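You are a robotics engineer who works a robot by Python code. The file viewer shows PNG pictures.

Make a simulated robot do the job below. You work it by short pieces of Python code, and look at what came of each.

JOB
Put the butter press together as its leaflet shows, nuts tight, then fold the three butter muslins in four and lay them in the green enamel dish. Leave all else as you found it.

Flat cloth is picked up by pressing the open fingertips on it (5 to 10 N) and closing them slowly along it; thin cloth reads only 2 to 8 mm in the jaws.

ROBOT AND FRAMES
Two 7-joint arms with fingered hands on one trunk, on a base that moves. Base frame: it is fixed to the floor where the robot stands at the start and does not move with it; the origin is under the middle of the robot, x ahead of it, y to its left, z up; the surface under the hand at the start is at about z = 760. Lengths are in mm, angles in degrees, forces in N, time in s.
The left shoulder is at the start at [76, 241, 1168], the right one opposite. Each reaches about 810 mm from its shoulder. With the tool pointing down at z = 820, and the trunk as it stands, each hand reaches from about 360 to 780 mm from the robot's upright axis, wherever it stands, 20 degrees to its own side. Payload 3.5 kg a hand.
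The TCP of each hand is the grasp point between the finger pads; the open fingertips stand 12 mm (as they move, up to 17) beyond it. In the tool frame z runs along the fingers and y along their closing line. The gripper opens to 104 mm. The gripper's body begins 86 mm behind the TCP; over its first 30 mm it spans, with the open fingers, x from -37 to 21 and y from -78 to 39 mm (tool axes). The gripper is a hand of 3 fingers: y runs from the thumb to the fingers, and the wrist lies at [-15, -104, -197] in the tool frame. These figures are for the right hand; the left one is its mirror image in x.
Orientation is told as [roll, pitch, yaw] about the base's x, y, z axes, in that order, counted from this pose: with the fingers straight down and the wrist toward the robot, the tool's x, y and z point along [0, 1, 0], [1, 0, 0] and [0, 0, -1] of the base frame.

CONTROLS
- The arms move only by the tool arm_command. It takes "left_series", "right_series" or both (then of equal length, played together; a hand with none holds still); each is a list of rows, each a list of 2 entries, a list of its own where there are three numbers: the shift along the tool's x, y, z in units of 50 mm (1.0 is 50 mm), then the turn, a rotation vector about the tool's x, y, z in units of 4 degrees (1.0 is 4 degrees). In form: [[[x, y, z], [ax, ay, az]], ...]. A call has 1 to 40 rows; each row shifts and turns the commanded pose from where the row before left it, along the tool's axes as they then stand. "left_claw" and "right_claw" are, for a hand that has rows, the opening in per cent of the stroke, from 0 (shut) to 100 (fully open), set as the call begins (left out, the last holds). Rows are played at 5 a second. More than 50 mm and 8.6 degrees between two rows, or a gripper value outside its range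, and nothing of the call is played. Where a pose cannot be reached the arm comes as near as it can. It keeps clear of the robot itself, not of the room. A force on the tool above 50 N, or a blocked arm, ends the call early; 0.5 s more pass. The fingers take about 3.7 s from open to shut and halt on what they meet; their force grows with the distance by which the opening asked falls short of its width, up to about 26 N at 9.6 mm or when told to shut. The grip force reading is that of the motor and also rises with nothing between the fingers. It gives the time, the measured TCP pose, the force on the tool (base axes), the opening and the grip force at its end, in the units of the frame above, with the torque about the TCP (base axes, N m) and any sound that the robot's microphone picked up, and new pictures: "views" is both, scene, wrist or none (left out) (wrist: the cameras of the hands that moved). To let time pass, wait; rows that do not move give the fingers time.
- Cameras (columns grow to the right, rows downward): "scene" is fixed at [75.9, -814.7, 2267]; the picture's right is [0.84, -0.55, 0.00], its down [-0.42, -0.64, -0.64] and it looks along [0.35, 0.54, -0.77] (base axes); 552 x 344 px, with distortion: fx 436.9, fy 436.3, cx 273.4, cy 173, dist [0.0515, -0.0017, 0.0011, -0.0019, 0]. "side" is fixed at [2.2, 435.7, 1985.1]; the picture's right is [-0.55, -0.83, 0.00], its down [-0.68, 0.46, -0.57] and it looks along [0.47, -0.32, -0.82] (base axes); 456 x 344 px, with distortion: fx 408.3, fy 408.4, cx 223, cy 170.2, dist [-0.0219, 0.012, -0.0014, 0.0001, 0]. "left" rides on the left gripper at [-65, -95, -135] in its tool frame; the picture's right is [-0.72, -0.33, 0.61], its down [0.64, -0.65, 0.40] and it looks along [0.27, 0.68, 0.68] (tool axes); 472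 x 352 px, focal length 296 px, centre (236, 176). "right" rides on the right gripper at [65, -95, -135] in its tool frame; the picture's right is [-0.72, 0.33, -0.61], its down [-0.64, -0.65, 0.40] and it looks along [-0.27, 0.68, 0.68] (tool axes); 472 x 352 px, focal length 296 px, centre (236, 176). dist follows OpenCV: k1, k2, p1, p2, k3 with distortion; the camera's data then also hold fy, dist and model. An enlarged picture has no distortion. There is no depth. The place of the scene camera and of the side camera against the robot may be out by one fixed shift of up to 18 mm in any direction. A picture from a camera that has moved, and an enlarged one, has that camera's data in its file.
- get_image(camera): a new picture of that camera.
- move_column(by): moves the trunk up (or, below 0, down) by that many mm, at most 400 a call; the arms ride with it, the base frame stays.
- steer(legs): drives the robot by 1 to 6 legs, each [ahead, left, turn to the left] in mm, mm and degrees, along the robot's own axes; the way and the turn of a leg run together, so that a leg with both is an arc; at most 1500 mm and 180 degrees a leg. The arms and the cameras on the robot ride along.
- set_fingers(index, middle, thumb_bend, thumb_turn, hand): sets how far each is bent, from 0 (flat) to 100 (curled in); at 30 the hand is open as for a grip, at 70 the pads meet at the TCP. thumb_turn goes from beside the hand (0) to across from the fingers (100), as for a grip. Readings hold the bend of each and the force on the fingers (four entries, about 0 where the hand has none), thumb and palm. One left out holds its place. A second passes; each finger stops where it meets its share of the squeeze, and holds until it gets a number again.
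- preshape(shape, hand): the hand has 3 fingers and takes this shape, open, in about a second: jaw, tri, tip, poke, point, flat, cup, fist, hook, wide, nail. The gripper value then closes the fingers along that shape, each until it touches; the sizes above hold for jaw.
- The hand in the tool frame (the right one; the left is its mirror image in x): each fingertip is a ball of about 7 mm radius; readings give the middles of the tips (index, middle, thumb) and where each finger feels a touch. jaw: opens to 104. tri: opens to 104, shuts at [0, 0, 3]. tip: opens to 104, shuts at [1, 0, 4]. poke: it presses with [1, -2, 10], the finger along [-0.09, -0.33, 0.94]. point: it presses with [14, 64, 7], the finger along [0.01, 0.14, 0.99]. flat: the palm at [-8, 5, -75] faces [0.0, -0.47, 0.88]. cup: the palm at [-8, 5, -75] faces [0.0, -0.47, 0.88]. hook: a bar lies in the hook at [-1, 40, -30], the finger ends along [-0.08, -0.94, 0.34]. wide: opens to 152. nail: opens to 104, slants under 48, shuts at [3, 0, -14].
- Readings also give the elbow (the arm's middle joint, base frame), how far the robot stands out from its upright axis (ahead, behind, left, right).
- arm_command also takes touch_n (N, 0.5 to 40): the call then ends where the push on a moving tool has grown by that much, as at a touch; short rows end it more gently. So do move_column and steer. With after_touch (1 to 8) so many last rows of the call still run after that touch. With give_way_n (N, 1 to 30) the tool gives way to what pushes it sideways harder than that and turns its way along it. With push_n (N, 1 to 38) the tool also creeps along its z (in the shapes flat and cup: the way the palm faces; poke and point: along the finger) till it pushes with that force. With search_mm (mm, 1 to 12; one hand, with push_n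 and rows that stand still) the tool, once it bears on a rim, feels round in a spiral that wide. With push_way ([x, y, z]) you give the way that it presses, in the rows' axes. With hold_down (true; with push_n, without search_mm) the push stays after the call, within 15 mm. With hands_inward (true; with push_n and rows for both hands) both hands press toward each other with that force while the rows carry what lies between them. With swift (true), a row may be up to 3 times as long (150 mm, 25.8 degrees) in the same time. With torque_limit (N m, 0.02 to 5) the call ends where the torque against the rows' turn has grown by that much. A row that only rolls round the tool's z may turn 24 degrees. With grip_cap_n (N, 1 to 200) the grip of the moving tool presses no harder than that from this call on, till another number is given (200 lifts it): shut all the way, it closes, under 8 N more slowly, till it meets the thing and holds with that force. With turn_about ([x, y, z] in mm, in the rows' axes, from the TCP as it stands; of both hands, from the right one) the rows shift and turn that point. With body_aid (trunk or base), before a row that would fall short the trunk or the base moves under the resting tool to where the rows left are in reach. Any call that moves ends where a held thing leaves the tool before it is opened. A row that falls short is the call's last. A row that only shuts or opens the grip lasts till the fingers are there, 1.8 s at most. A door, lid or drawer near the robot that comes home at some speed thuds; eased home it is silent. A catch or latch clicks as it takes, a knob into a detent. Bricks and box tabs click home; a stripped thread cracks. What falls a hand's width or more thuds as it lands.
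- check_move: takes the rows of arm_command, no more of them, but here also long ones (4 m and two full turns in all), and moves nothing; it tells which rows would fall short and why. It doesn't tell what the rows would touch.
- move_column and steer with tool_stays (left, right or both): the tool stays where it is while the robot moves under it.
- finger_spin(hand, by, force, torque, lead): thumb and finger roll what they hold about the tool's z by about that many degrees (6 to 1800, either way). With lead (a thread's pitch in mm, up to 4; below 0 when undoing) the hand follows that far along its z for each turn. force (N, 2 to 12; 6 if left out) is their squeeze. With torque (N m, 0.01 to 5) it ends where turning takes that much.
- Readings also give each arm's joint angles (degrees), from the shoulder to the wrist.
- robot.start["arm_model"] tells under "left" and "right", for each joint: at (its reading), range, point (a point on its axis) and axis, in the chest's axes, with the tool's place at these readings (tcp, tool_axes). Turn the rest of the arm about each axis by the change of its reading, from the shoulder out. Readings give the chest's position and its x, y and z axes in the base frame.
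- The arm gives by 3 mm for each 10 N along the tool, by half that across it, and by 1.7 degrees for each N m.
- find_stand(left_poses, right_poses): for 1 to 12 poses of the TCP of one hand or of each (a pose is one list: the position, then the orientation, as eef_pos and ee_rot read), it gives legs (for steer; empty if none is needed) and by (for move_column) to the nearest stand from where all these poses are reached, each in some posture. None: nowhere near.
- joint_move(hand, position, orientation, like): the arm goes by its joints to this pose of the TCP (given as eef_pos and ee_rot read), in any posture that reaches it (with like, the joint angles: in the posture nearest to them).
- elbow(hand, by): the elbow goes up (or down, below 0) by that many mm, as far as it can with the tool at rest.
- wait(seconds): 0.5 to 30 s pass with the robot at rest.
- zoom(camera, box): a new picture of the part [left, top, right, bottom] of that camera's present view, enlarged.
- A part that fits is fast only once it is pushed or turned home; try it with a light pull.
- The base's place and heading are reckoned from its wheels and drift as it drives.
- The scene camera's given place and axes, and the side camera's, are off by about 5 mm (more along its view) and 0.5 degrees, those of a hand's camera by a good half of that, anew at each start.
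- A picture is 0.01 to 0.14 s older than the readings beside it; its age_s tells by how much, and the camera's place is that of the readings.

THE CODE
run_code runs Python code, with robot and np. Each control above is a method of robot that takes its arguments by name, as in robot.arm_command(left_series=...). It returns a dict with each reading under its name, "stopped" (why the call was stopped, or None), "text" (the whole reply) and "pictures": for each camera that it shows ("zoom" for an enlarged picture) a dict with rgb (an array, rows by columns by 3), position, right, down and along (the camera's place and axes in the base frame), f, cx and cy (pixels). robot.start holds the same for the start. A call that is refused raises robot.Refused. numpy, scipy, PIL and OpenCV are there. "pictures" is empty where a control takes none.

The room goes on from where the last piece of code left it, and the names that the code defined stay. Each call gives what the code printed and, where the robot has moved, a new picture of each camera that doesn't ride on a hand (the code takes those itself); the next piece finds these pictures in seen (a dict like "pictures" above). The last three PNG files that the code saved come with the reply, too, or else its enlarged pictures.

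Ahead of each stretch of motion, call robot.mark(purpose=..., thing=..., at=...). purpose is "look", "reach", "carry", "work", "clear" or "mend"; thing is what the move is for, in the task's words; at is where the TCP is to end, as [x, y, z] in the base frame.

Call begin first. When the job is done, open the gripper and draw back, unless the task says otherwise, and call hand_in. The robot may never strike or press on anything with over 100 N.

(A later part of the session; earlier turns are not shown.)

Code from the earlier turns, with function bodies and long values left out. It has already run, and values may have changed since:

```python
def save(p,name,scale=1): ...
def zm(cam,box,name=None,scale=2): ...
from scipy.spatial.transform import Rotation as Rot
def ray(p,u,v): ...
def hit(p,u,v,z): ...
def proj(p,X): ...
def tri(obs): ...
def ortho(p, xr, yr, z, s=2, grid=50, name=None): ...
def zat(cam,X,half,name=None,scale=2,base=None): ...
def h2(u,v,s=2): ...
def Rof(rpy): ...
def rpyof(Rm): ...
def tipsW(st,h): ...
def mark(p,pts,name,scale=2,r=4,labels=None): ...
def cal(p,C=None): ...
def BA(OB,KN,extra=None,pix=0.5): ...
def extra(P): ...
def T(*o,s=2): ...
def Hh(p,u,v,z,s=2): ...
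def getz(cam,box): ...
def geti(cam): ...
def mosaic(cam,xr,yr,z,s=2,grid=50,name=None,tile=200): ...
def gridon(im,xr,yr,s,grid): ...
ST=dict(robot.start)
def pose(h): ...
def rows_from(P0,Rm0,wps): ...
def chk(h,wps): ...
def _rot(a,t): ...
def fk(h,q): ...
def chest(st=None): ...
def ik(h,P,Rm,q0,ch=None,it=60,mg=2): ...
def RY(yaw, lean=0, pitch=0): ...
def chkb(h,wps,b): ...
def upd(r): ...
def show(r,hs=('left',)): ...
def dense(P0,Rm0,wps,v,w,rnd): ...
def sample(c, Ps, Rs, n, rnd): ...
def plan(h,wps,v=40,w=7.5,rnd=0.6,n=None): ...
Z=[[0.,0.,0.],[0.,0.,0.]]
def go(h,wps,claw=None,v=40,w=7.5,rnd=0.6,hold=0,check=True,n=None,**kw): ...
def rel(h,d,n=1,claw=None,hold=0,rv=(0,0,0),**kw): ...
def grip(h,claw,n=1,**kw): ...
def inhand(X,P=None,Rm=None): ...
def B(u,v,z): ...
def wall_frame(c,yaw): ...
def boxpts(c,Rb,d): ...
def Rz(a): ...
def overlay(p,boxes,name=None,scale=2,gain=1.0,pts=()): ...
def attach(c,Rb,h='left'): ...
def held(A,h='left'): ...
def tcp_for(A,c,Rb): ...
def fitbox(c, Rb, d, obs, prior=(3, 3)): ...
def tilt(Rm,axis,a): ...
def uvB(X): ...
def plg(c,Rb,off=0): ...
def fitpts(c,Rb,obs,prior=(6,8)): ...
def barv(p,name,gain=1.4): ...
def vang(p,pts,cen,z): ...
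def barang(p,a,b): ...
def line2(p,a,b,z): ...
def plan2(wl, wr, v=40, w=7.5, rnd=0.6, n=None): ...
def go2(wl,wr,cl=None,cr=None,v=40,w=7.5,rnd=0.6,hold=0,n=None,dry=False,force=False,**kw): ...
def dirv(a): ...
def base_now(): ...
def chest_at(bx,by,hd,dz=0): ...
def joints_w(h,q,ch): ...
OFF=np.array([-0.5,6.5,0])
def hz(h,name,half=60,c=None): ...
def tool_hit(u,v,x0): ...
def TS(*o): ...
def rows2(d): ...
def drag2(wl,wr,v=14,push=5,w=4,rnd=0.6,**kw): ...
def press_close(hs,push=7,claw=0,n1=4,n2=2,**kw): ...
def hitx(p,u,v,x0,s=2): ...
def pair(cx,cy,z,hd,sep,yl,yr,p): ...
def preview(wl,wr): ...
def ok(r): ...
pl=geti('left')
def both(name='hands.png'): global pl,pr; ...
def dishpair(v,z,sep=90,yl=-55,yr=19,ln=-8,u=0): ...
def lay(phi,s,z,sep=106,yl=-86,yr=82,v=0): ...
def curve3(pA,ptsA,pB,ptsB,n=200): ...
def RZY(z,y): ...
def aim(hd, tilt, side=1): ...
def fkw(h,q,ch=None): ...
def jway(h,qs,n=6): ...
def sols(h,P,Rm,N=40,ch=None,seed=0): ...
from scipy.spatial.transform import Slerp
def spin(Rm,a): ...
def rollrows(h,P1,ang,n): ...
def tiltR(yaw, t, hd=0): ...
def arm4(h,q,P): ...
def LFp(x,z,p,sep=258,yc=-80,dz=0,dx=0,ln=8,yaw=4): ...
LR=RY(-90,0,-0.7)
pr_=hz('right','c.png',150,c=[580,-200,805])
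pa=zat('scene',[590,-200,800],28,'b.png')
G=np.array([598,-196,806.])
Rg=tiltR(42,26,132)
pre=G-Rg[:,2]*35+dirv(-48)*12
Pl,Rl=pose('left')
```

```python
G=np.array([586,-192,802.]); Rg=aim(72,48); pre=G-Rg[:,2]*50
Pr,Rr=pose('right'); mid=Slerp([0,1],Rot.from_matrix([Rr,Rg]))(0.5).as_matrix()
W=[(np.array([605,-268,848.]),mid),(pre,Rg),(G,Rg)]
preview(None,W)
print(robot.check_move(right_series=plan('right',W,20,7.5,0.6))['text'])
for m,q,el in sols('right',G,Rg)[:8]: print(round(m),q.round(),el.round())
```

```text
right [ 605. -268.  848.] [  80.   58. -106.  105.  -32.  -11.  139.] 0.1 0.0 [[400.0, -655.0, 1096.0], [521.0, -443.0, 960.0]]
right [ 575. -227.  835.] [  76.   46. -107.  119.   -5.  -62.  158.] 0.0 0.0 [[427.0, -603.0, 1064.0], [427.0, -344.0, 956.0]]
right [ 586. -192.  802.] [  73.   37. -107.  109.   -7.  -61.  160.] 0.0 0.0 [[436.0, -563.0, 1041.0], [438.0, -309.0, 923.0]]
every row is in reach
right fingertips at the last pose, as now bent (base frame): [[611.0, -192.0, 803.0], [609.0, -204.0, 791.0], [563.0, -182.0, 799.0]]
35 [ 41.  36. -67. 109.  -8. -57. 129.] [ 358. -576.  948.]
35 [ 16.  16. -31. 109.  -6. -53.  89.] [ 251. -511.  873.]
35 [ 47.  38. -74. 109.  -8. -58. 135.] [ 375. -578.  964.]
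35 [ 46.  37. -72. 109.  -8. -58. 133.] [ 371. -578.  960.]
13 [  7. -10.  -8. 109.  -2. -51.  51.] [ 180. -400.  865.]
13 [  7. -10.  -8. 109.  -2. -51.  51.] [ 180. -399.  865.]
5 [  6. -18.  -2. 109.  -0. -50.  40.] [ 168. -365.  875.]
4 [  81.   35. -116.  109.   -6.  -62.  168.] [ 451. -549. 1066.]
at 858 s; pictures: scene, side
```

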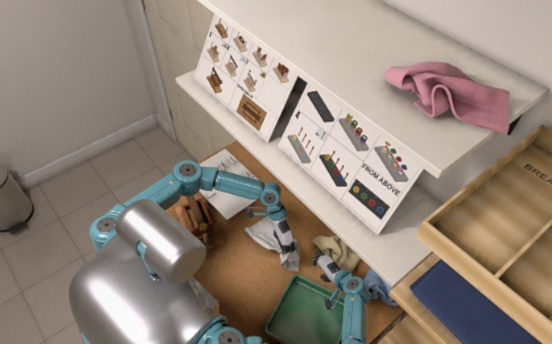

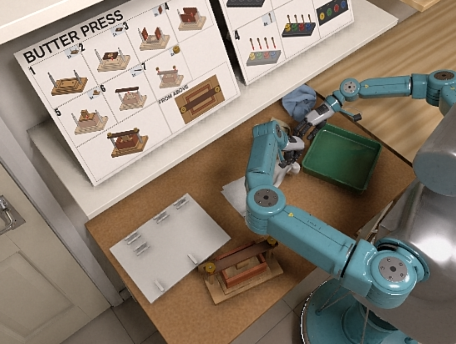

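```python
robot.mark(purpose='reach',thing='grey butter muslin',at=G.tolist())
W=[(np.array([608,-268,845.]),mid),(np.array([582,-228,820.]),Rg),(G,Rg)]
r=ok(go('right',W,claw=43,v=14))
pr_=hz('right','c.png',110); pl_=hz('left','a.png',160)
```

```text
t 862.1 stopped: None
right pos [585.5, -191.5, 801.1] rot [48.0, 0.0, -17.9] F [0.5, -1.8, 0.5] T [0.08, 0.08, 0.22] gap 44.3 gf 0.1 tips [[6.6, 29.1, 4.5], [-12.0, 29.9, 4.1], [0.2, -30.4, 3.1]] ff [0.1, 0.0, 0.0, 0.0, 0.0, 0.0] q [64.8, 38.6, -96.5, 109.0, -7.5, -60.0, 152.3]
right joints allow a turn about the tool's z of: [130.0, -70.0]
at 862 s; pictures: scene, side, c.png, a.png
```

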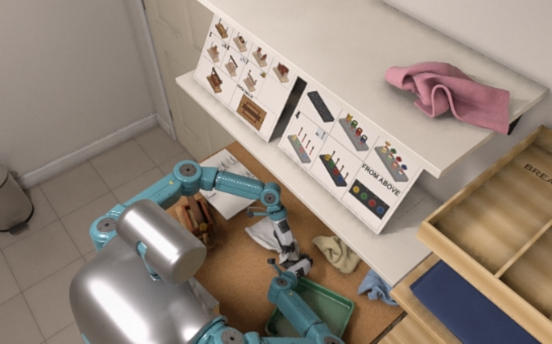

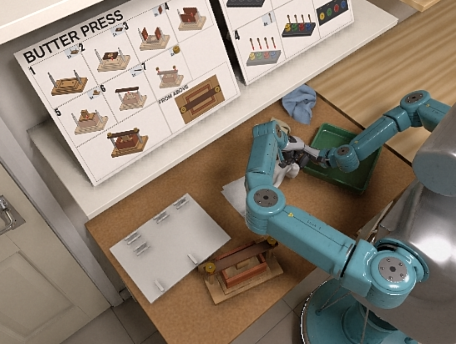

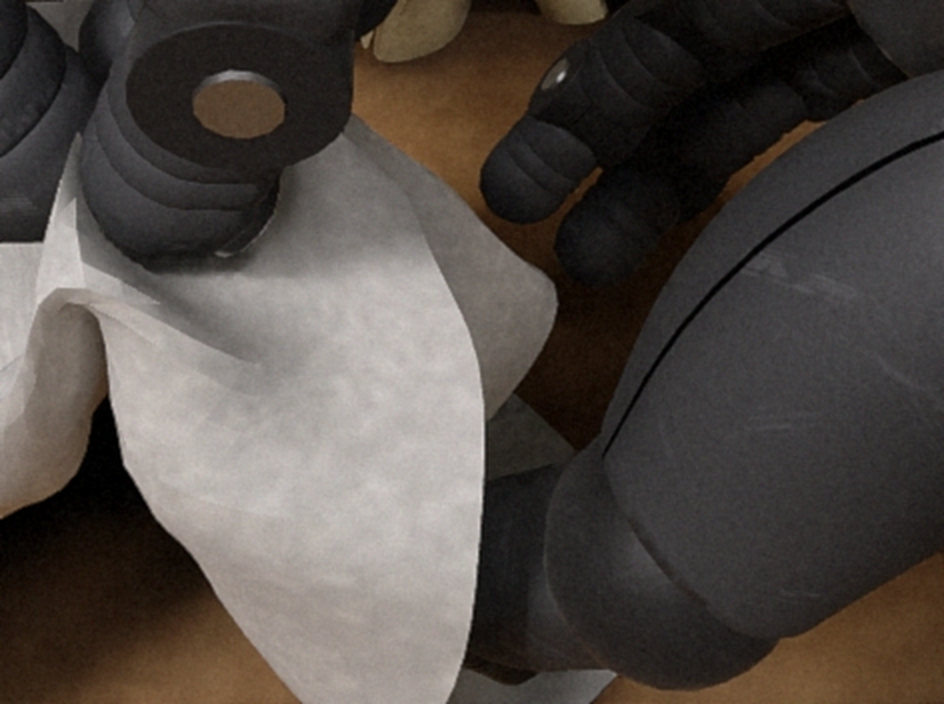

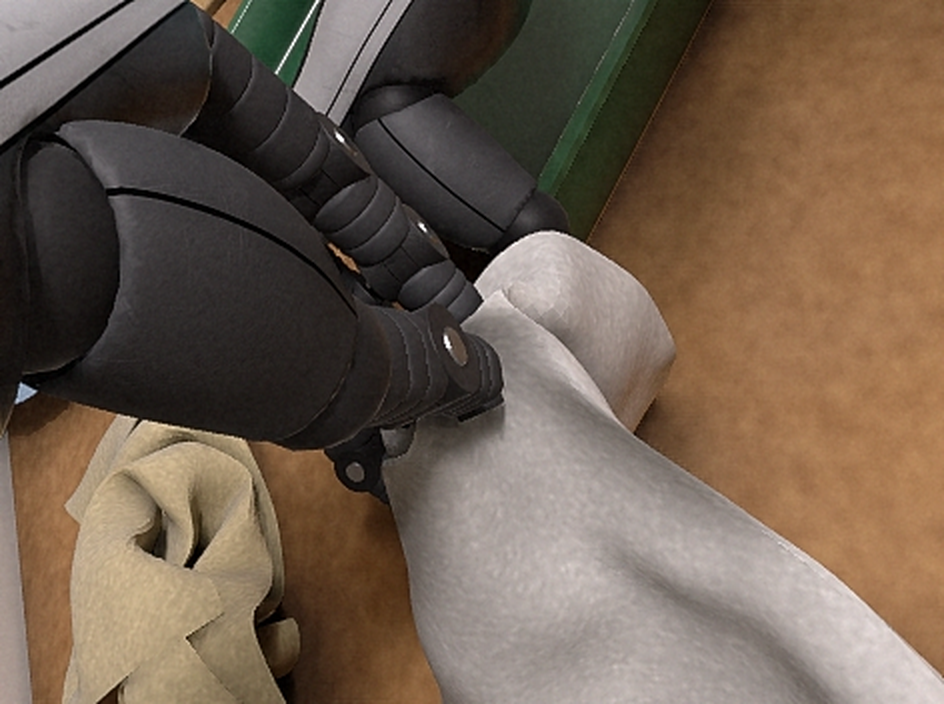

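```python
c=cal(pr_)
for X in ([604.5,-203.7,799.4],[593.7,-201.4,795.1],[578.4,-197.8,790.7],[566.5,-196.8,788.5],[618,-184,796],[596.5,-189,826]): print(X,(proj(c,np.array(X))*2).round())
P,Rm=pose('right')
for t in ST['right_fingertips']: print((P+Rm@t).round(),(proj(c,P+Rm@t)*2).round())
for z in (790,795,800,805): print(z,Hh(pr_,557,300,z),Hh(pr_,487,420,z))
```

```text
[604.5, -203.7, 799.4] [582. 241.]
[593.7, -201.4, 795.1] [569. 318.]
[578.4, -197.8, 790.7] [546. 427.]
[566.5, -196.8, 788.5] [539. 514.]
[618, -184, 796] [462. 200.]
[596.5, -189, 826] [450. 160.]
[ 616. -193.  803.] [511. 177.]
[ 612. -205.  789.] [599. 245.]
[ 557. -180.  799.] [390. 543.]
790 [ 601.5 -198.8  790. ] [ 580.7 -189.1  790. ]
795 [ 597.4 -199.4  795. ] [ 577.3 -190.1  795. ]
800 [ 593.3 -200.1  800. ] [ 573.9 -191.1  800. ]
805 [ 589.2 -200.7  805. ] [ 570.5 -192.   805. ]
at 862 s; pictures: none, as the robot has not moved
```

```python
r=upd(robot.arm_command(right_series=[Z]*3,right_claw=0.)); show(r,('right',))
pr_=hz('right','a.png',110)
robot.mark(purpose='work',thing='grey butter muslin',at=[630,-190,830])
r=ok(go('right',[(np.array([625,-192,825.]),tiltR(12,34,100))],v=11))
pr_=hz('right','c.png',150); pa=zat('scene',[590,-170,810],34,'b.png'); pa['cam']='scene'
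```

```text
t 864.9 stopped: None
right pos [585.5, -191.7, 801.2] rot [48.0, 0.0, -17.9] F [0.0, -1.9, 0.7] T [0.06, 0.07, 0.18] gap 0.0 gf 26.0 tips [[6.8, 0.7, 3.8], [-10.7, -2.1, 2.0], [-2.4, -5.9, 1.8]] ff [0.0, 0.0, 0.0, 0.1, 0.0, 0.1] q [64.9, 38.7, -96.5, 109.1, -7.5, -59.9, 152.2]
left_mean force: [-0.57, -0.28, 0.24] | right_mean force: [0.4, -1.94, 0.75] | right joints allow a turn about the tool's z of: [130.0, -70.0]
t 866.7 stopped: None
right pos [625.8, -192.7, 825.9] rot [34.1, -1.1, 11.5] F [0.0, -0.7, -0.7] T [0.12, -0.05, 0.02] gap 0.0 gf 26.3 tips [[7.0, 1.1, 4.3], [-10.3, -2.3, 2.4], [-2.1, -4.4, 0.1]] ff [0.0, 0.0, 0.0, 0.0, 0.0, 0.0] q [89.9, 39.1, -112.2, 96.9, 26.0, -27.1, 115.6]
right joints allow a turn about the tool's z of: [130.0, -110.0]
at 867 s; pictures: scene, side, a.png, c.png, b.png
```

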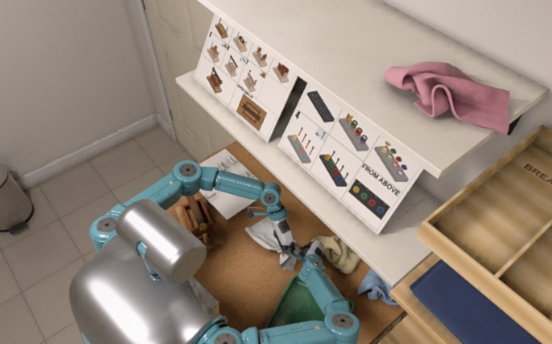

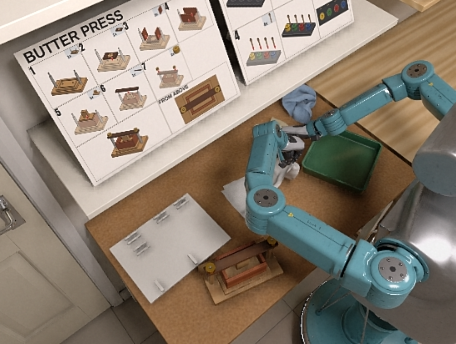

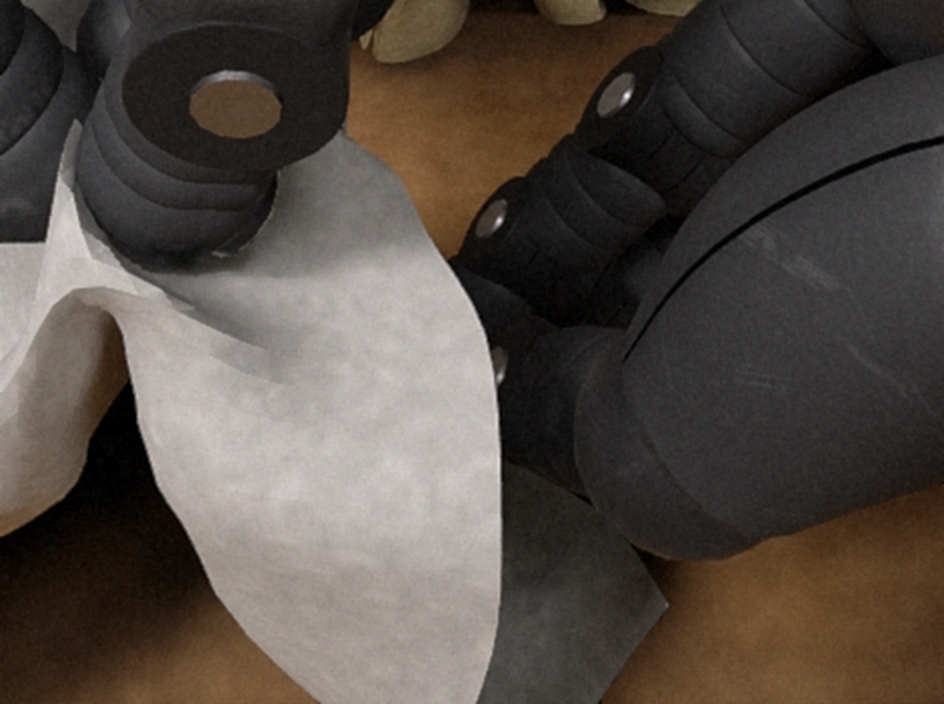

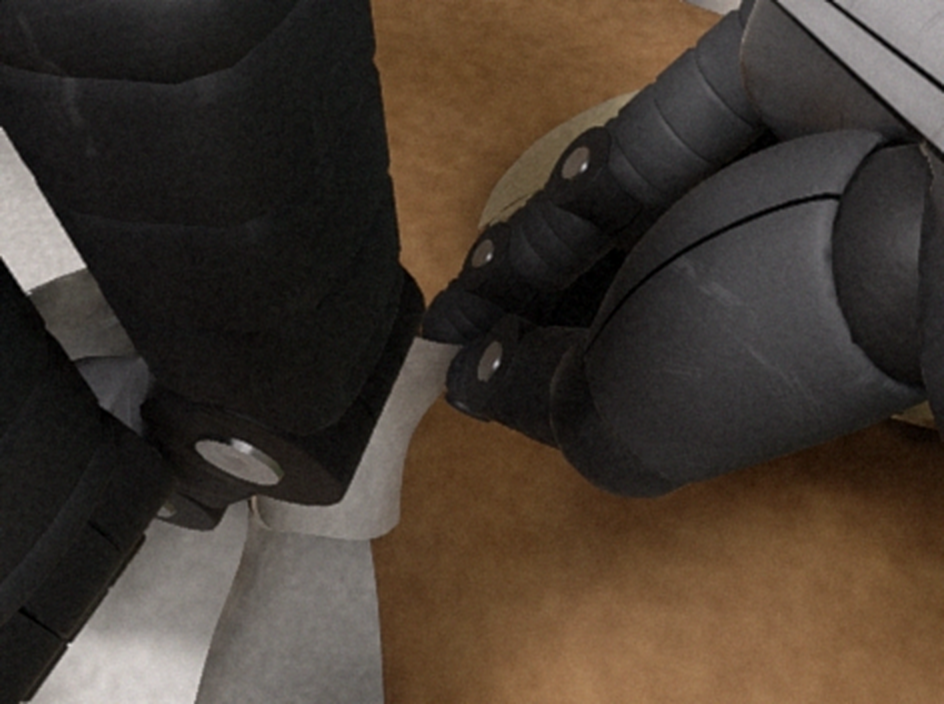

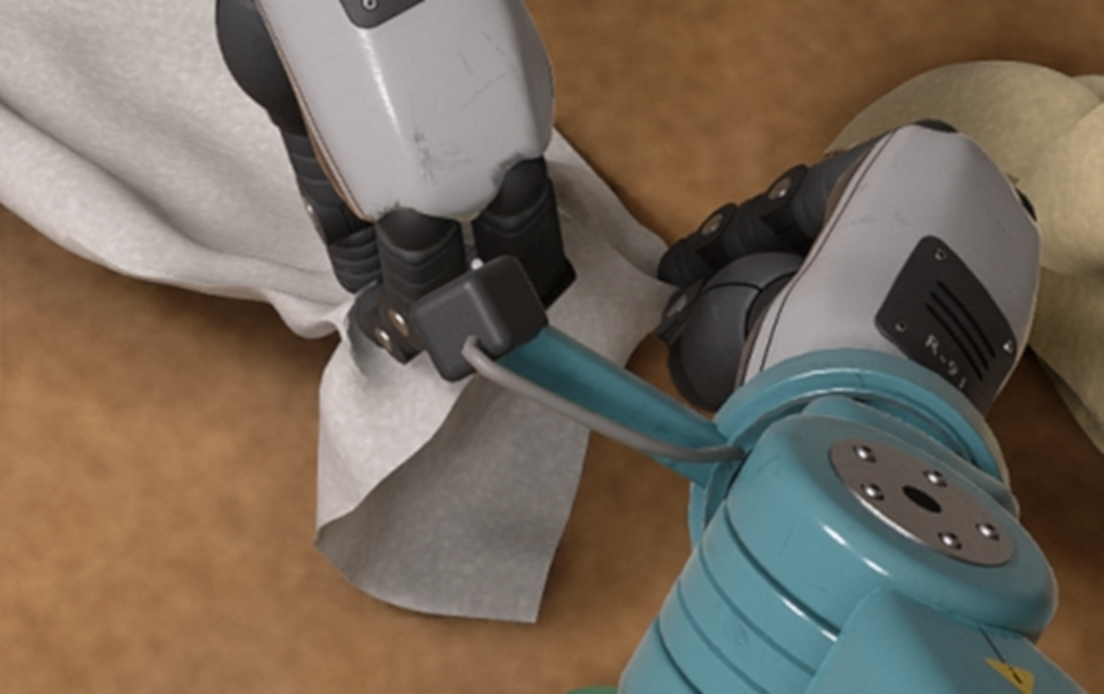

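```python
FL=[([534,-152,866],RY(-90)),([530,-90,872],RY(-90)),([528,-35,845],RY(-90,0,10)),([528,0,800],RY(-90,0,20)),([528,4,786],RY(-90,0,22))]
FR=[([646,-172,876],tiltR(55,18,90)),([646,-92,900],tiltR(72,14,50)),([646,-15,868],tiltR(72,14,40)),([647,28,808],tiltR(70,12,35)),([648,34,783],tiltR(70,12,35))]
for hd in (24,29):
  ch=chest_at(46,-246,hd); print('heading',hd)
  for h,F in (('left',FL),('right',FR)):
    q=ST[h+'_joint angles']
    for P_,R_ in F:
        q,e,er,el=ik(h,P_,R_,q,ch); print(h,P_,q.round(),round(e,1),round(er,1),el.round())
  print('nose pinch'); 
  for h,P_,R_,q in (('left',[540,-88,775],RY(-90),ST['left_joint angles']),('right',[640,-88,775],RY(90),[80,30,-90,70,110,-55,-60])):
        q,e,er,el=ik(h,P_,R_,q,ch); print(h,P_,q.round(),round(e,1),round(er,1),el.round())
```

```text
heading 24
left [534, -152, 866] [ 90.  -3. -96.  54. 120. -62. -67.] 0.0 0.0 [ 307.   85. 1111.]
left [530, -90, 872] [ 91.   5. -95.  58. 121. -65. -71.] 0.1 0.0 [ 293.  127. 1115.]
left [528, -35, 845] [ 84.  10. -89.  49. 128. -71. -88.] 0.0 0.0 [ 274.  149. 1081.]
left [528, 0, 800] [  77.    0.  -84.   15.  134.  -86. -111.] 2.8 0.5 [ 286.   97. 1051.]
left [528, 4, 786] [  75.    6.  -84.   24.  136.  -83. -110.] 15.1 1.0 [ 272.  121. 1040.]
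right [646, -172, 876] [ 113.   47. -135.  100.   25.   -6.   87.] 0.0 0.0 [ 500. -531. 1194.]
right [646, -92, 900] [ 120.   27. -141.   92.   26.   -4.   83.] 0.0 0.0 [ 508. -434. 1239.]
right [646, -15, 868] [ 113.   12. -141.   78.   30.   -6.   86.] 0.0 0.0 [ 503. -350. 1211.]
right [647, 28, 808] [ 103.   -1. -145.   59.   66.   -2.   57.] 0.1 0.0 [ 483. -290. 1157.]
right [648, 34, 783] [  96.   -1. -139.   52.   94.   -5.   21.] 0.1 0.0 [ 480. -289. 1122.]
nose pinch
left [540, -88, 775] [ 80.  -4. -95.  37. 120. -65. -86.] 0.0 0.0 [ 296.   75. 1061.]
right [640, -88, 775] [ 79.  24. -91.  58. 105. -42. -44.] 0.0 0.0 [ 501. -408. 1062.]
heading 29
left [534, -152, 866] [ 89. -14. -95.  41. 121. -67. -73.] 0.1 0.0 [ 291.   52. 1109.]
left [530, -90, 872] [ 90.  -5. -94.  46. 122. -69. -76.] 0.0 0.0 [ 281.   96. 1112.]
left [528, -35, 845] [ 84.  -2. -88.  33. 128. -77. -94.] 0.1 0.0 [ 270.  108. 1082.]
left [528, 0, 800] [  78.  -10.  -84.    4.  134.  -90. -115.] 23.0 1.3 [ 275.   67. 1059.]
left [528, 4, 786] [  77.   -9.  -84.    4.  135.  -90. -116.] 31.2 1.8 [ 271.   70. 1050.]
right [646, -172, 876] [ 115.   56. -136.  105.   24.   -9.   85.] 0.0 0.0 [ 508. -536. 1191.]
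right [646, -92, 900] [ 122.   36. -142.   98.   26.   -8.   81.] 0.0 0.0 [ 523. -440. 1238.]
right [646, -15, 868] [ 114.   21. -139.   85.   29.  -11.   82.] 0.0 0.0 [ 524. -358. 1211.]
right [647, 28, 808] [ 104.    9. -141.   68.   33.   -8.   84.] 0.0 0.0 [ 509. -297. 1163.]
right [648, 34, 783] [  99.    7. -140.   62.   32.   -7.   84.] 0.0 0.0 [ 504. -288. 1139.]
nose pinch
left [540, -88, 775] [  78.  -21.  -93.    4.  121.  -74. -101.] 36.0 3.5 [ 283.    9. 1063.]
right [640, -88, 775] [ 79.  33. -93.  67. 103. -39. -39.] 0.0 0.0 [ 519. -418. 1068.]
at 867 s; pictures: none, as the robot has not moved
```

```python
FL=[([534,-152,866],RY(-88)),([530,-90,872],RY(-84)),([528,-35,845],RY(-80,0,6)),([528,4,786],RY(-78,0,14))]
FR=[([646,-172,876],tiltR(55,22,80)),([646,-92,900],tiltR(68,22,55)),([646,-15,868],tiltR(68,22,45)),([648,34,783],tiltR(68,20,40))]
for hd,dz in ((13.5,-60),(13.5,-110),(20,0),(21,-40)):
  ch=chest_at(46,-246,hd,dz); print('heading',hd,dz)
  for h,F in (('left',FL),('right',FR)):
    q=ST[h+'_joint angles']
    for P_,R_ in F:
        q,e,er,el=ik(h,P_,R_,q,ch); print(h,P_,q.round(),round(e,1),round(er,1),el.round())
  for h,P_,R_,q in (('left',[540,-88,775],RY(-85),ST['left_joint angles']),('right',[640,-88,775],RY(85),[80,30,-90,70,110,-55,-60])):
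        q,e,er,el=ik(h,P_,R_,q,ch); print(' nose',h,P_,q.round(),round(e,1),round(er,1),el.round())
```

```text
heading 13.5 -60
left [534, -152, 866] [ 99.  17. -97.  79. 118. -57. -50.] 0.1 0.0 [ 338.  138. 1095.]
left [530, -90, 872] [100.  27. -96.  84. 119. -57. -51.] 0.1 0.0 [ 312.  183. 1099.]
left [528, -35, 845] [ 93.  37. -94.  84. 122. -55. -60.] 0.0 0.0 [ 278.  221. 1071.]
left [528, 4, 786] [ 81.  40. -89.  76. 130. -54. -78.] 0.0 0.0 [ 253.  232. 1023.]
right [646, -172, 876] [ 116.   33. -131.   95.   29.   -3.   88.] 0.1 0.0 [ 464. -541. 1161.]
right [646, -92, 900] [ 119.   19. -131.   88.   26.   -4.   84.] 0.0 0.0 [ 471. -468. 1181.]
right [646, -15, 868] [ 113.    3. -131.   73.   29.   -8.   85.] 0.0 0.0 [ 467. -384. 1155.]
right [648, 34, 783] [ 100.  -13. -141.   48.   33.   -1.   87.] 0.0 0.0 [ 440. -307. 1083.]
 nose left [540, -88, 775] [ 89.  23. -98.  74. 117. -53. -61.] 0.0 0.0 [ 319.  164. 1045.]
 nose right [640, -88, 775] [ 86.   7. -91.  48. 106. -48. -41.] 0.1 0.0 [ 467. -401. 1030.]
heading 13.5 -110
left [534, -152, 866] [104.  18. -94.  79. 121. -61. -48.] 0.0 0.0 [ 337.  140. 1071.]
left [530, -90, 872] [104.  27. -94.  84. 121. -62. -48.] 0.1 0.0 [ 311.  184. 1074.]
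left [528, -35, 845] [ 98.  38. -92.  86. 124. -59. -56.] 0.0 0.0 [ 276.  225. 1045.]
left [528, 4, 786] [ 86.  43. -88.  80. 130. -56. -72.] 0.0 0.0 [250. 241. 998.]
right [646, -172, 876] [ 128.   30. -138.   97.   41.    0.   85.] 0.0 0.0 [ 452. -533. 1161.]
right [646, -92, 900] [ 129.   16. -136.   89.   38.   -0.   81.] 0.0 0.0 [ 454. -461. 1177.]
right [646, -15, 868] [ 122.    2. -136.   76.   40.   -4.   82.] 0.0 0.0 [ 454. -381. 1150.]
right [648, 34, 783] [ 110.  -13. -144.   55.   44.   -0.   83.] 0.1 0.0 [ 440. -310. 1080.]
 nose left [540, -88, 775] [ 94.  25. -97.  78. 118. -56. -57.] 0.0 0.0 [ 318.  172. 1022.]
 nose right [640, -88, 775] [ 91.  10. -91.  54. 106. -51. -36.] 0.0 0.0 [ 475. -412. 1008.]
heading 20 0
left [534, -152, 866] [ 91.   5. -97.  65. 118. -57. -60.] 0.0 0.0 [ 319.  108. 1116.]
left [530, -90, 872] [ 92.  15. -97.  71. 118. -57. -60.] 0.1 0.0 [ 298.  156. 1122.]
left [528, -35, 845] [ 86.  23. -93.  70. 122. -56. -69.] 0.0 0.0 [ 268.  191. 1093.]
left [528, 4, 786] [ 75.  24. -87.  56. 130. -59. -89.] 0.0 0.0 [ 250.  188. 1045.]
right [646, -172, 876] [ 104.   45. -124.   98.   14.   -8.   91.] 0.0 0.0 [ 486. -550. 1163.]
right [646, -92, 900] [ 108.   31. -126.   93.   12.  -11.   87.] 0.0 0.0 [ 502. -477. 1187.]
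right [646, -15, 868] [ 103.   15. -125.   78.   14.  -15.   87.] 0.0 0.0 [ 501. -393. 1163.]
right [648, 34, 783] [  90.   -1. -128.   51.   15.   -8.   87.] 0.1 0.0 [ 469. -317. 1093.]
 nose left [540, -88, 775] [ 81.   8. -97.  54. 118. -56. -74.] 0.0 0.0 [ 301.  118. 1064.]
 nose right [640, -88, 775] [ 80.  17. -93.  54. 104. -41. -40.] 0.0 0.0 [ 485. -405. 1062.]
heading 21 -40
left [534, -152, 866] [ 95.   4. -95.  65. 120. -60. -58.] 0.1 0.0 [ 316.  110. 1097.]
left [530, -90, 872] [ 96.  14. -95.  71. 120. -60. -58.] 0.1 0.0 [ 295.  157. 1102.]
left [528, -35, 845] [ 90.  23. -93.  71. 123. -58. -66.] 0.0 0.0 [ 265.  195. 1074.]
left [528, 4, 786] [ 79.  25. -87.  61. 129. -60. -83.] 0.0 0.0 [ 246.  200. 1025.]
right [646, -172, 876] [ 114.   47. -130.  102.   22.   -8.   88.] 0.0 0.0 [ 485. -553. 1159.]
right [646, -92, 900] [ 116.   32. -129.   96.   20.  -11.   84.] 0.0 0.0 [ 500. -479. 1183.]
right [646, -15, 868] [ 110.   17. -127.   83.   22.  -16.   84.] 0.0 0.0 [ 503. -397. 1158.]
right [648, 34, 783] [  97.    3. -129.   61.   22.  -11.   84.] 0.0 0.0 [ 484. -326. 1091.]
 nose left [540, -88, 775] [ 86.   8. -97.  58. 119. -57. -70.] 0.0 0.0 [ 300.  128. 1046.]
 nose right [640, -88, 775] [ 85.  22. -94.  62. 102. -42. -33.] 0.0 0.0 [ 498. -419. 1046.]
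at 867 s; pictures: none, as the robot has not moved
```

```python
FL=[([536,-156,868],RY(-88)),([530,-90,872],RY(-84)),([528,-35,845],RY(-80,0,6)),([528,2,792],RY(-78,0,14))]
FR=[([644,-176,866],tiltR(50,22,85)),([646,-92,898],tiltR(68,20,55)),([646,-15,866],tiltR(68,22,45)),([646,32,792],tiltR(66,22,40))]
FL=[(np.array(a,float),b) for a,b in FL]; FR=[(np.array(a,float),b) for a,b in FR]
S=go2(FL,FR,v=13,dry=True)
if S:
    for (a,_),(b,Rb) in zip(S['left'][::3],S['right'][::3]): print(a.round(),b.round(),np.linalg.norm(a-b).round(),'rcam',(b+Rb@[65,-95,-135]).round())
```

```text
ok 29 rows
[ 546. -170.  880.] [ 626. -192.  827.] 98.0 rcam [ 534. -234.  972.]
[ 541. -163.  874.] [ 634. -185.  845.] 100.0 rcam [ 527. -241.  975.]
[ 536. -155.  869.] [ 643. -174.  865.] 109.0 rcam [ 528. -251.  976.]
[ 534. -129.  870.] [ 645. -141.  879.] 112.0 rcam [ 527. -227.  981.]
[ 531. -101.  871.] [ 646. -106.  893.] 117.0 rcam [ 527. -199.  986.]
[529. -75. 865.] [646. -71. 889.] 119.0 rcam [ 525. -166.  977.]
[529. -50. 852.] [646. -36. 875.] 120.0 rcam [ 522. -130.  960.]
[528. -29. 836.] [646.  -7. 853.] 121.0 rcam [ 519. -100.  936.]
[528. -13. 813.] [646.  13. 821.] 121.0 rcam [517. -77. 904.]
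[528.   1. 793.] [646.  31. 793.] 122.0 rcam [516. -56. 876.]
at 867 s; pictures: scene, side
```

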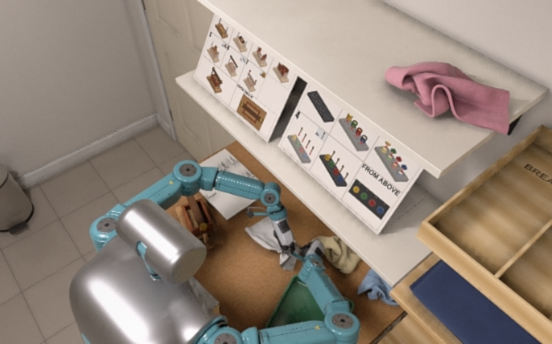

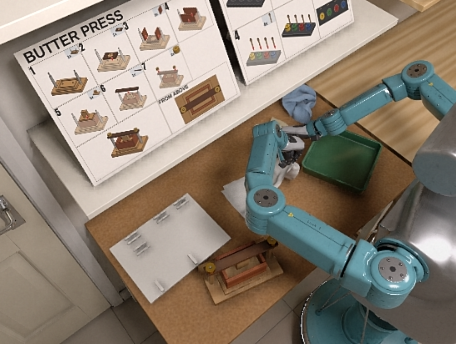

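```python
robot.mark(purpose='work',thing='grey butter muslin',at=[646,34,783])
r=ok(go2(FL[:3],FR[:3],v=13))
both(); pa=zat('scene',[590,-80,800],45,'a.png'); pa['cam']='scene'
pb=zat('side',[590,-80,800],50,'b.png'); pb['cam']='side'
```

```text
t 871.6 stopped: None
left pos [528.5, -34.9, 845.0] rot [0.3, -5.9, -79.8] F [1.6, -0.6, 0.9] T [0.17, -0.13, 0.04] gap 0.0 gf 25.5 tips [[-2.1, 10.0, 3.5], [13.9, 4.7, 3.8], [2.3, -2.6, 3.4]] ff [0.1, 0.1, 0.0, 0.0, 0.0, 0.0] q [86.6, 34.7, -94.8, 80.0, 120.9, -51.1, -65.4]
right pos [645.1, -14.2, 865.4] rot [-8.9, -20.2, 69.8] F [-3.2, -0.9, -0.4] T [0.06, -0.07, -0.04] gap 0.0 gf 25.9 tips [[6.5, -0.1, 3.1], [-10.3, 0.1, 3.5], [-2.3, -1.6, 0.4]] ff [0.0, 0.0, 0.0, 0.0, 0.1, 0.0] q [102.5, 3.0, -128.5, 67.7, 13.3, -8.4, 92.2]
left joints allow a turn about the tool's z of: [110.0, -30.0] | right joints allow a turn about the tool's z of: [70.0, -50.0]
elbows [279.0, 213.0, 1100.0] [471.0, -380.9, 1160.0]
at 872 s; pictures: scene, side, hands.png, a.png, b.png
```

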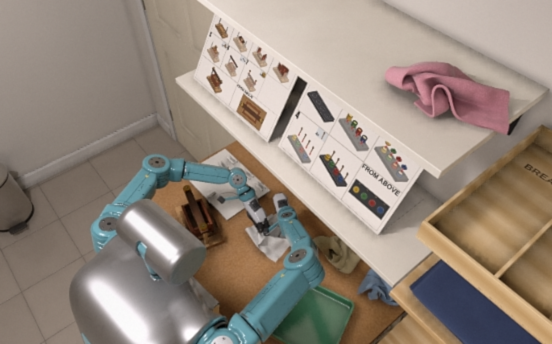

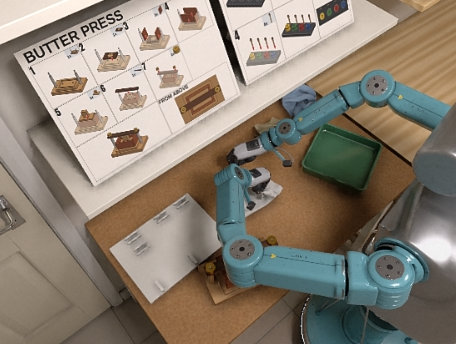

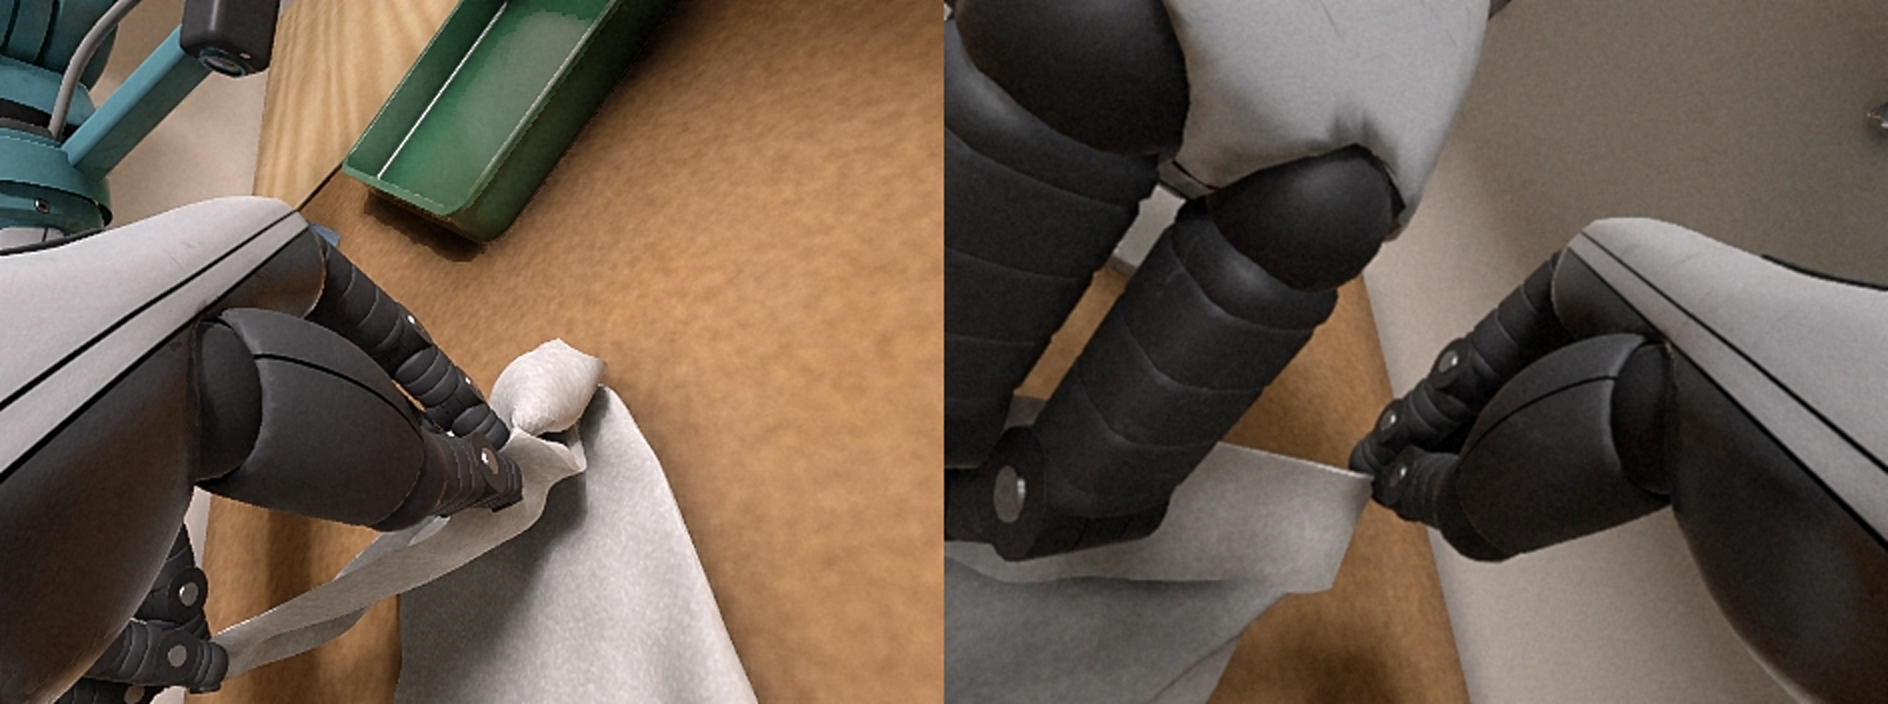

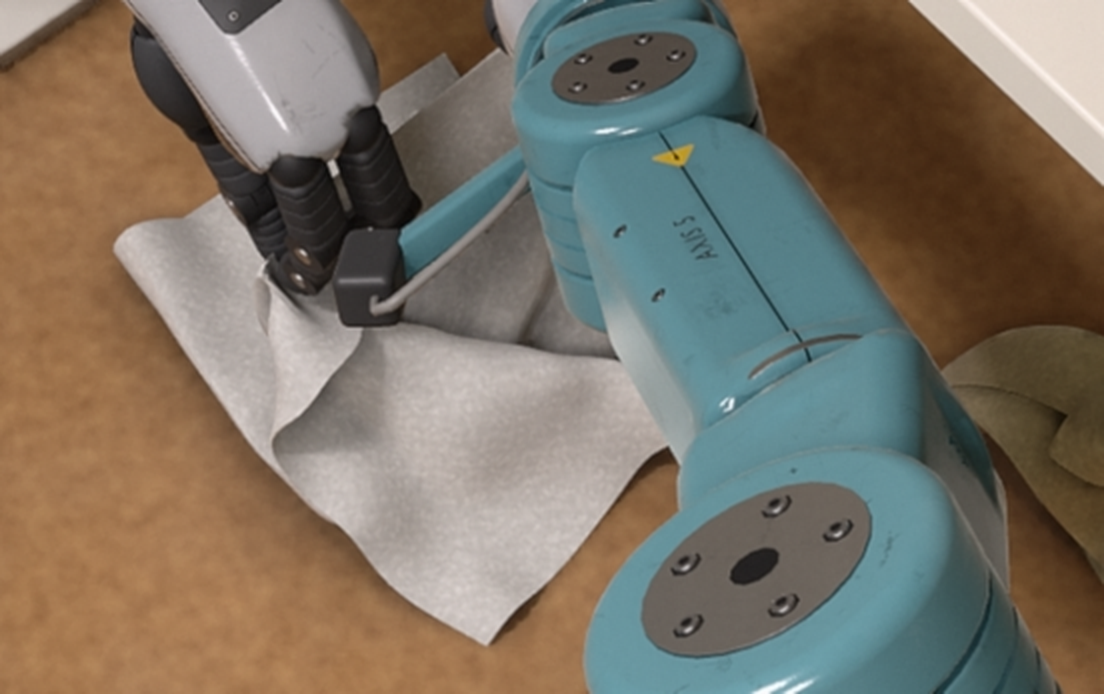

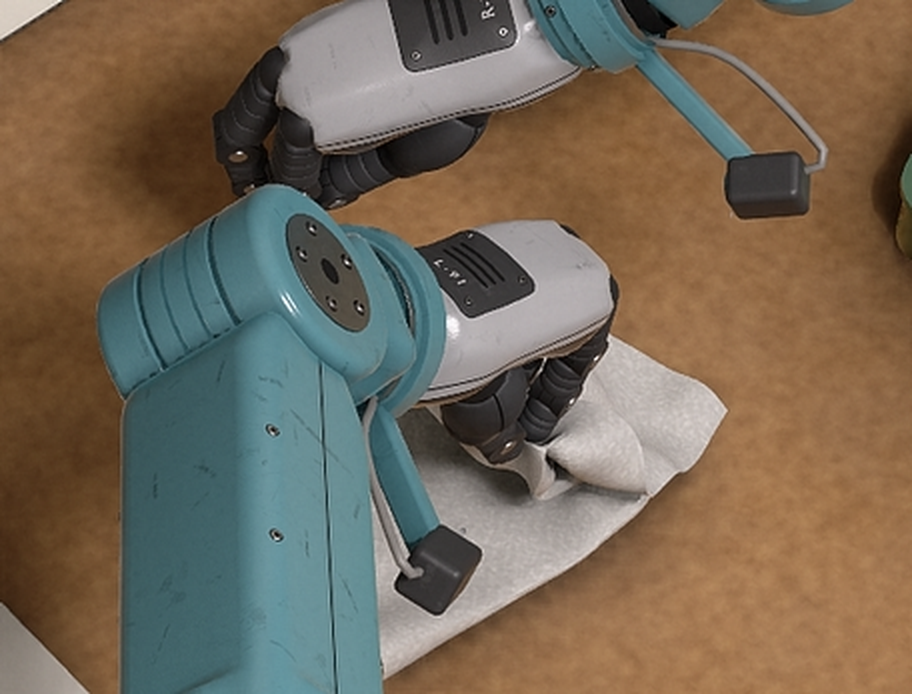

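```python
for n_,uv,z in (('T left corner',(445,54),764),('T edge',(380,97),764),('T edge2',(220,197),765),('tube end',(114,245),772),('tube',(200,372),770),('tube2',(280,480),770),('B corner',(489,645),761),('B far',(668,447),764)): print(n_,(Hh(pa,*uv,z)+OFF).round())
for uv,z in (((755,700),768),((660,470),768),((605,385),768),((400,690),763),((398,600),763)): print('l',uv,Hh(pl,*uv,z).round())
```

```text
T left corner [641.  40. 764.]
T edge [613.  38. 764.]
T edge2 [548.  33. 765.]
tube end [508.  33. 772.]
tube [507. -22. 770.]
tube2 [507. -69. 770.]
B corner [ 533. -149.  761.]
B far [ 618. -123.  764.]
l (755, 700) [505.  24. 768.]
l (660, 470) [506. -53. 768.]
l (605, 385) [ 514. -101.  768.]
l (400, 690) [651. -18. 763.]
l (398, 600) [650. -57. 763.]
at 872 s; pictures: none, as the robot has not moved
```

```python
r=ok(go2([(np.array([525,-15,812.]),RY(-78,0,14)),(np.array([524,-6,786.]),RY(-78,0,18))],[(np.array([641,14,822.]),tiltR(70,20,40)),(np.array([639,27,782.]),tiltR(72,16,30))],v=11))
both('a.png')
robot.mark(purpose='clear',thing='grey butter muslin',at=[600,-200,860])
r=upd(robot.arm_command(left_series=[Z]*2,right_series=[Z]*2,left_claw=22.,right_claw=22.)); show(r,('left','right'))
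both()
```

```text
t 874.2 stopped: None
left pos [523.4, -6.2, 786.0] rot [-0.2, -18.0, -78.1] F [1.4, -0.5, 0.3] T [0.14, -0.07, 0.06] gap 0.0 gf 26.2 tips [[-2.1, 10.0, 3.5], [13.9, 4.7, 3.8], [2.3, -2.6, 3.4]] ff [0.0, 0.0, 0.0, 0.0, 0.0, 0.0] q [71.5, 36.4, -85.4, 67.5, 133.7, -53.8, -89.4]
right pos [639.8, 26.2, 781.6] rot [-11.1, -11.7, 72.8] F [-2.2, -0.1, -0.1] T [-0.02, -0.04, -0.04] gap 0.0 gf 26.0 tips [[6.5, -0.1, 3.1], [-10.3, 0.1, 3.5], [-2.3, -1.6, 0.4]] ff [0.1, 0.1, 0.0, 0.1, 0.0, 0.1] q [90.2, -18.5, -147.8, 32.4, -3.1, 8.1, 121.2]
left joints allow a turn about the tool's z of: [70.0, -40.0] | right joints allow a turn about the tool's z of: [0.0, -10.0]
elbows [252.0, 214.0, 1042.0] [419.0, -288.0, 1092.0]
t 875.5 stopped: None
left pos [523.2, -6.4, 786.0] rot [-0.2, -18.0, -78.0] F [-0.9, -0.6, -0.3] T [0.05, -0.09, 0.1] gap 23.4 gf 0.0 tips [[-5.6, 18.8, 3.8], [11.1, 18.9, 3.7], [-0.7, -19.1, 2.6]] ff [0.1, 0.0, 0.0, 0.1, 0.0, 0.1] q [71.5, 36.4, -85.4, 67.7, 133.7, -53.8, -89.3]
right pos [639.9, 26.7, 781.2] rot [-11.2, -11.7, 72.9] F [0.0, -0.9, 0.0] T [0.12, 0.0, 0.04] gap 23.6 gf 0.0 tips [[6.3, 19.0, 3.4], [-11.0, 18.5, 3.6], [0.3, -19.2, 2.9]] ff [0.0, 0.0, 0.0, 0.0, 0.1, 0.1] q [90.0, -18.6, -147.9, 32.1, -3.3, 8.2, 121.3]
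left_mean force: [-0.01, -0.53, -0.02] | right_mean force: [-0.85, -0.35, 0.06] | left joints allow a turn about the tool's z of: [70.0, -40.0] | right joints allow a turn about the tool's z of: [0.0, -10.0]
at 876 s; pictures: scene, side, a.png, hands.png
```

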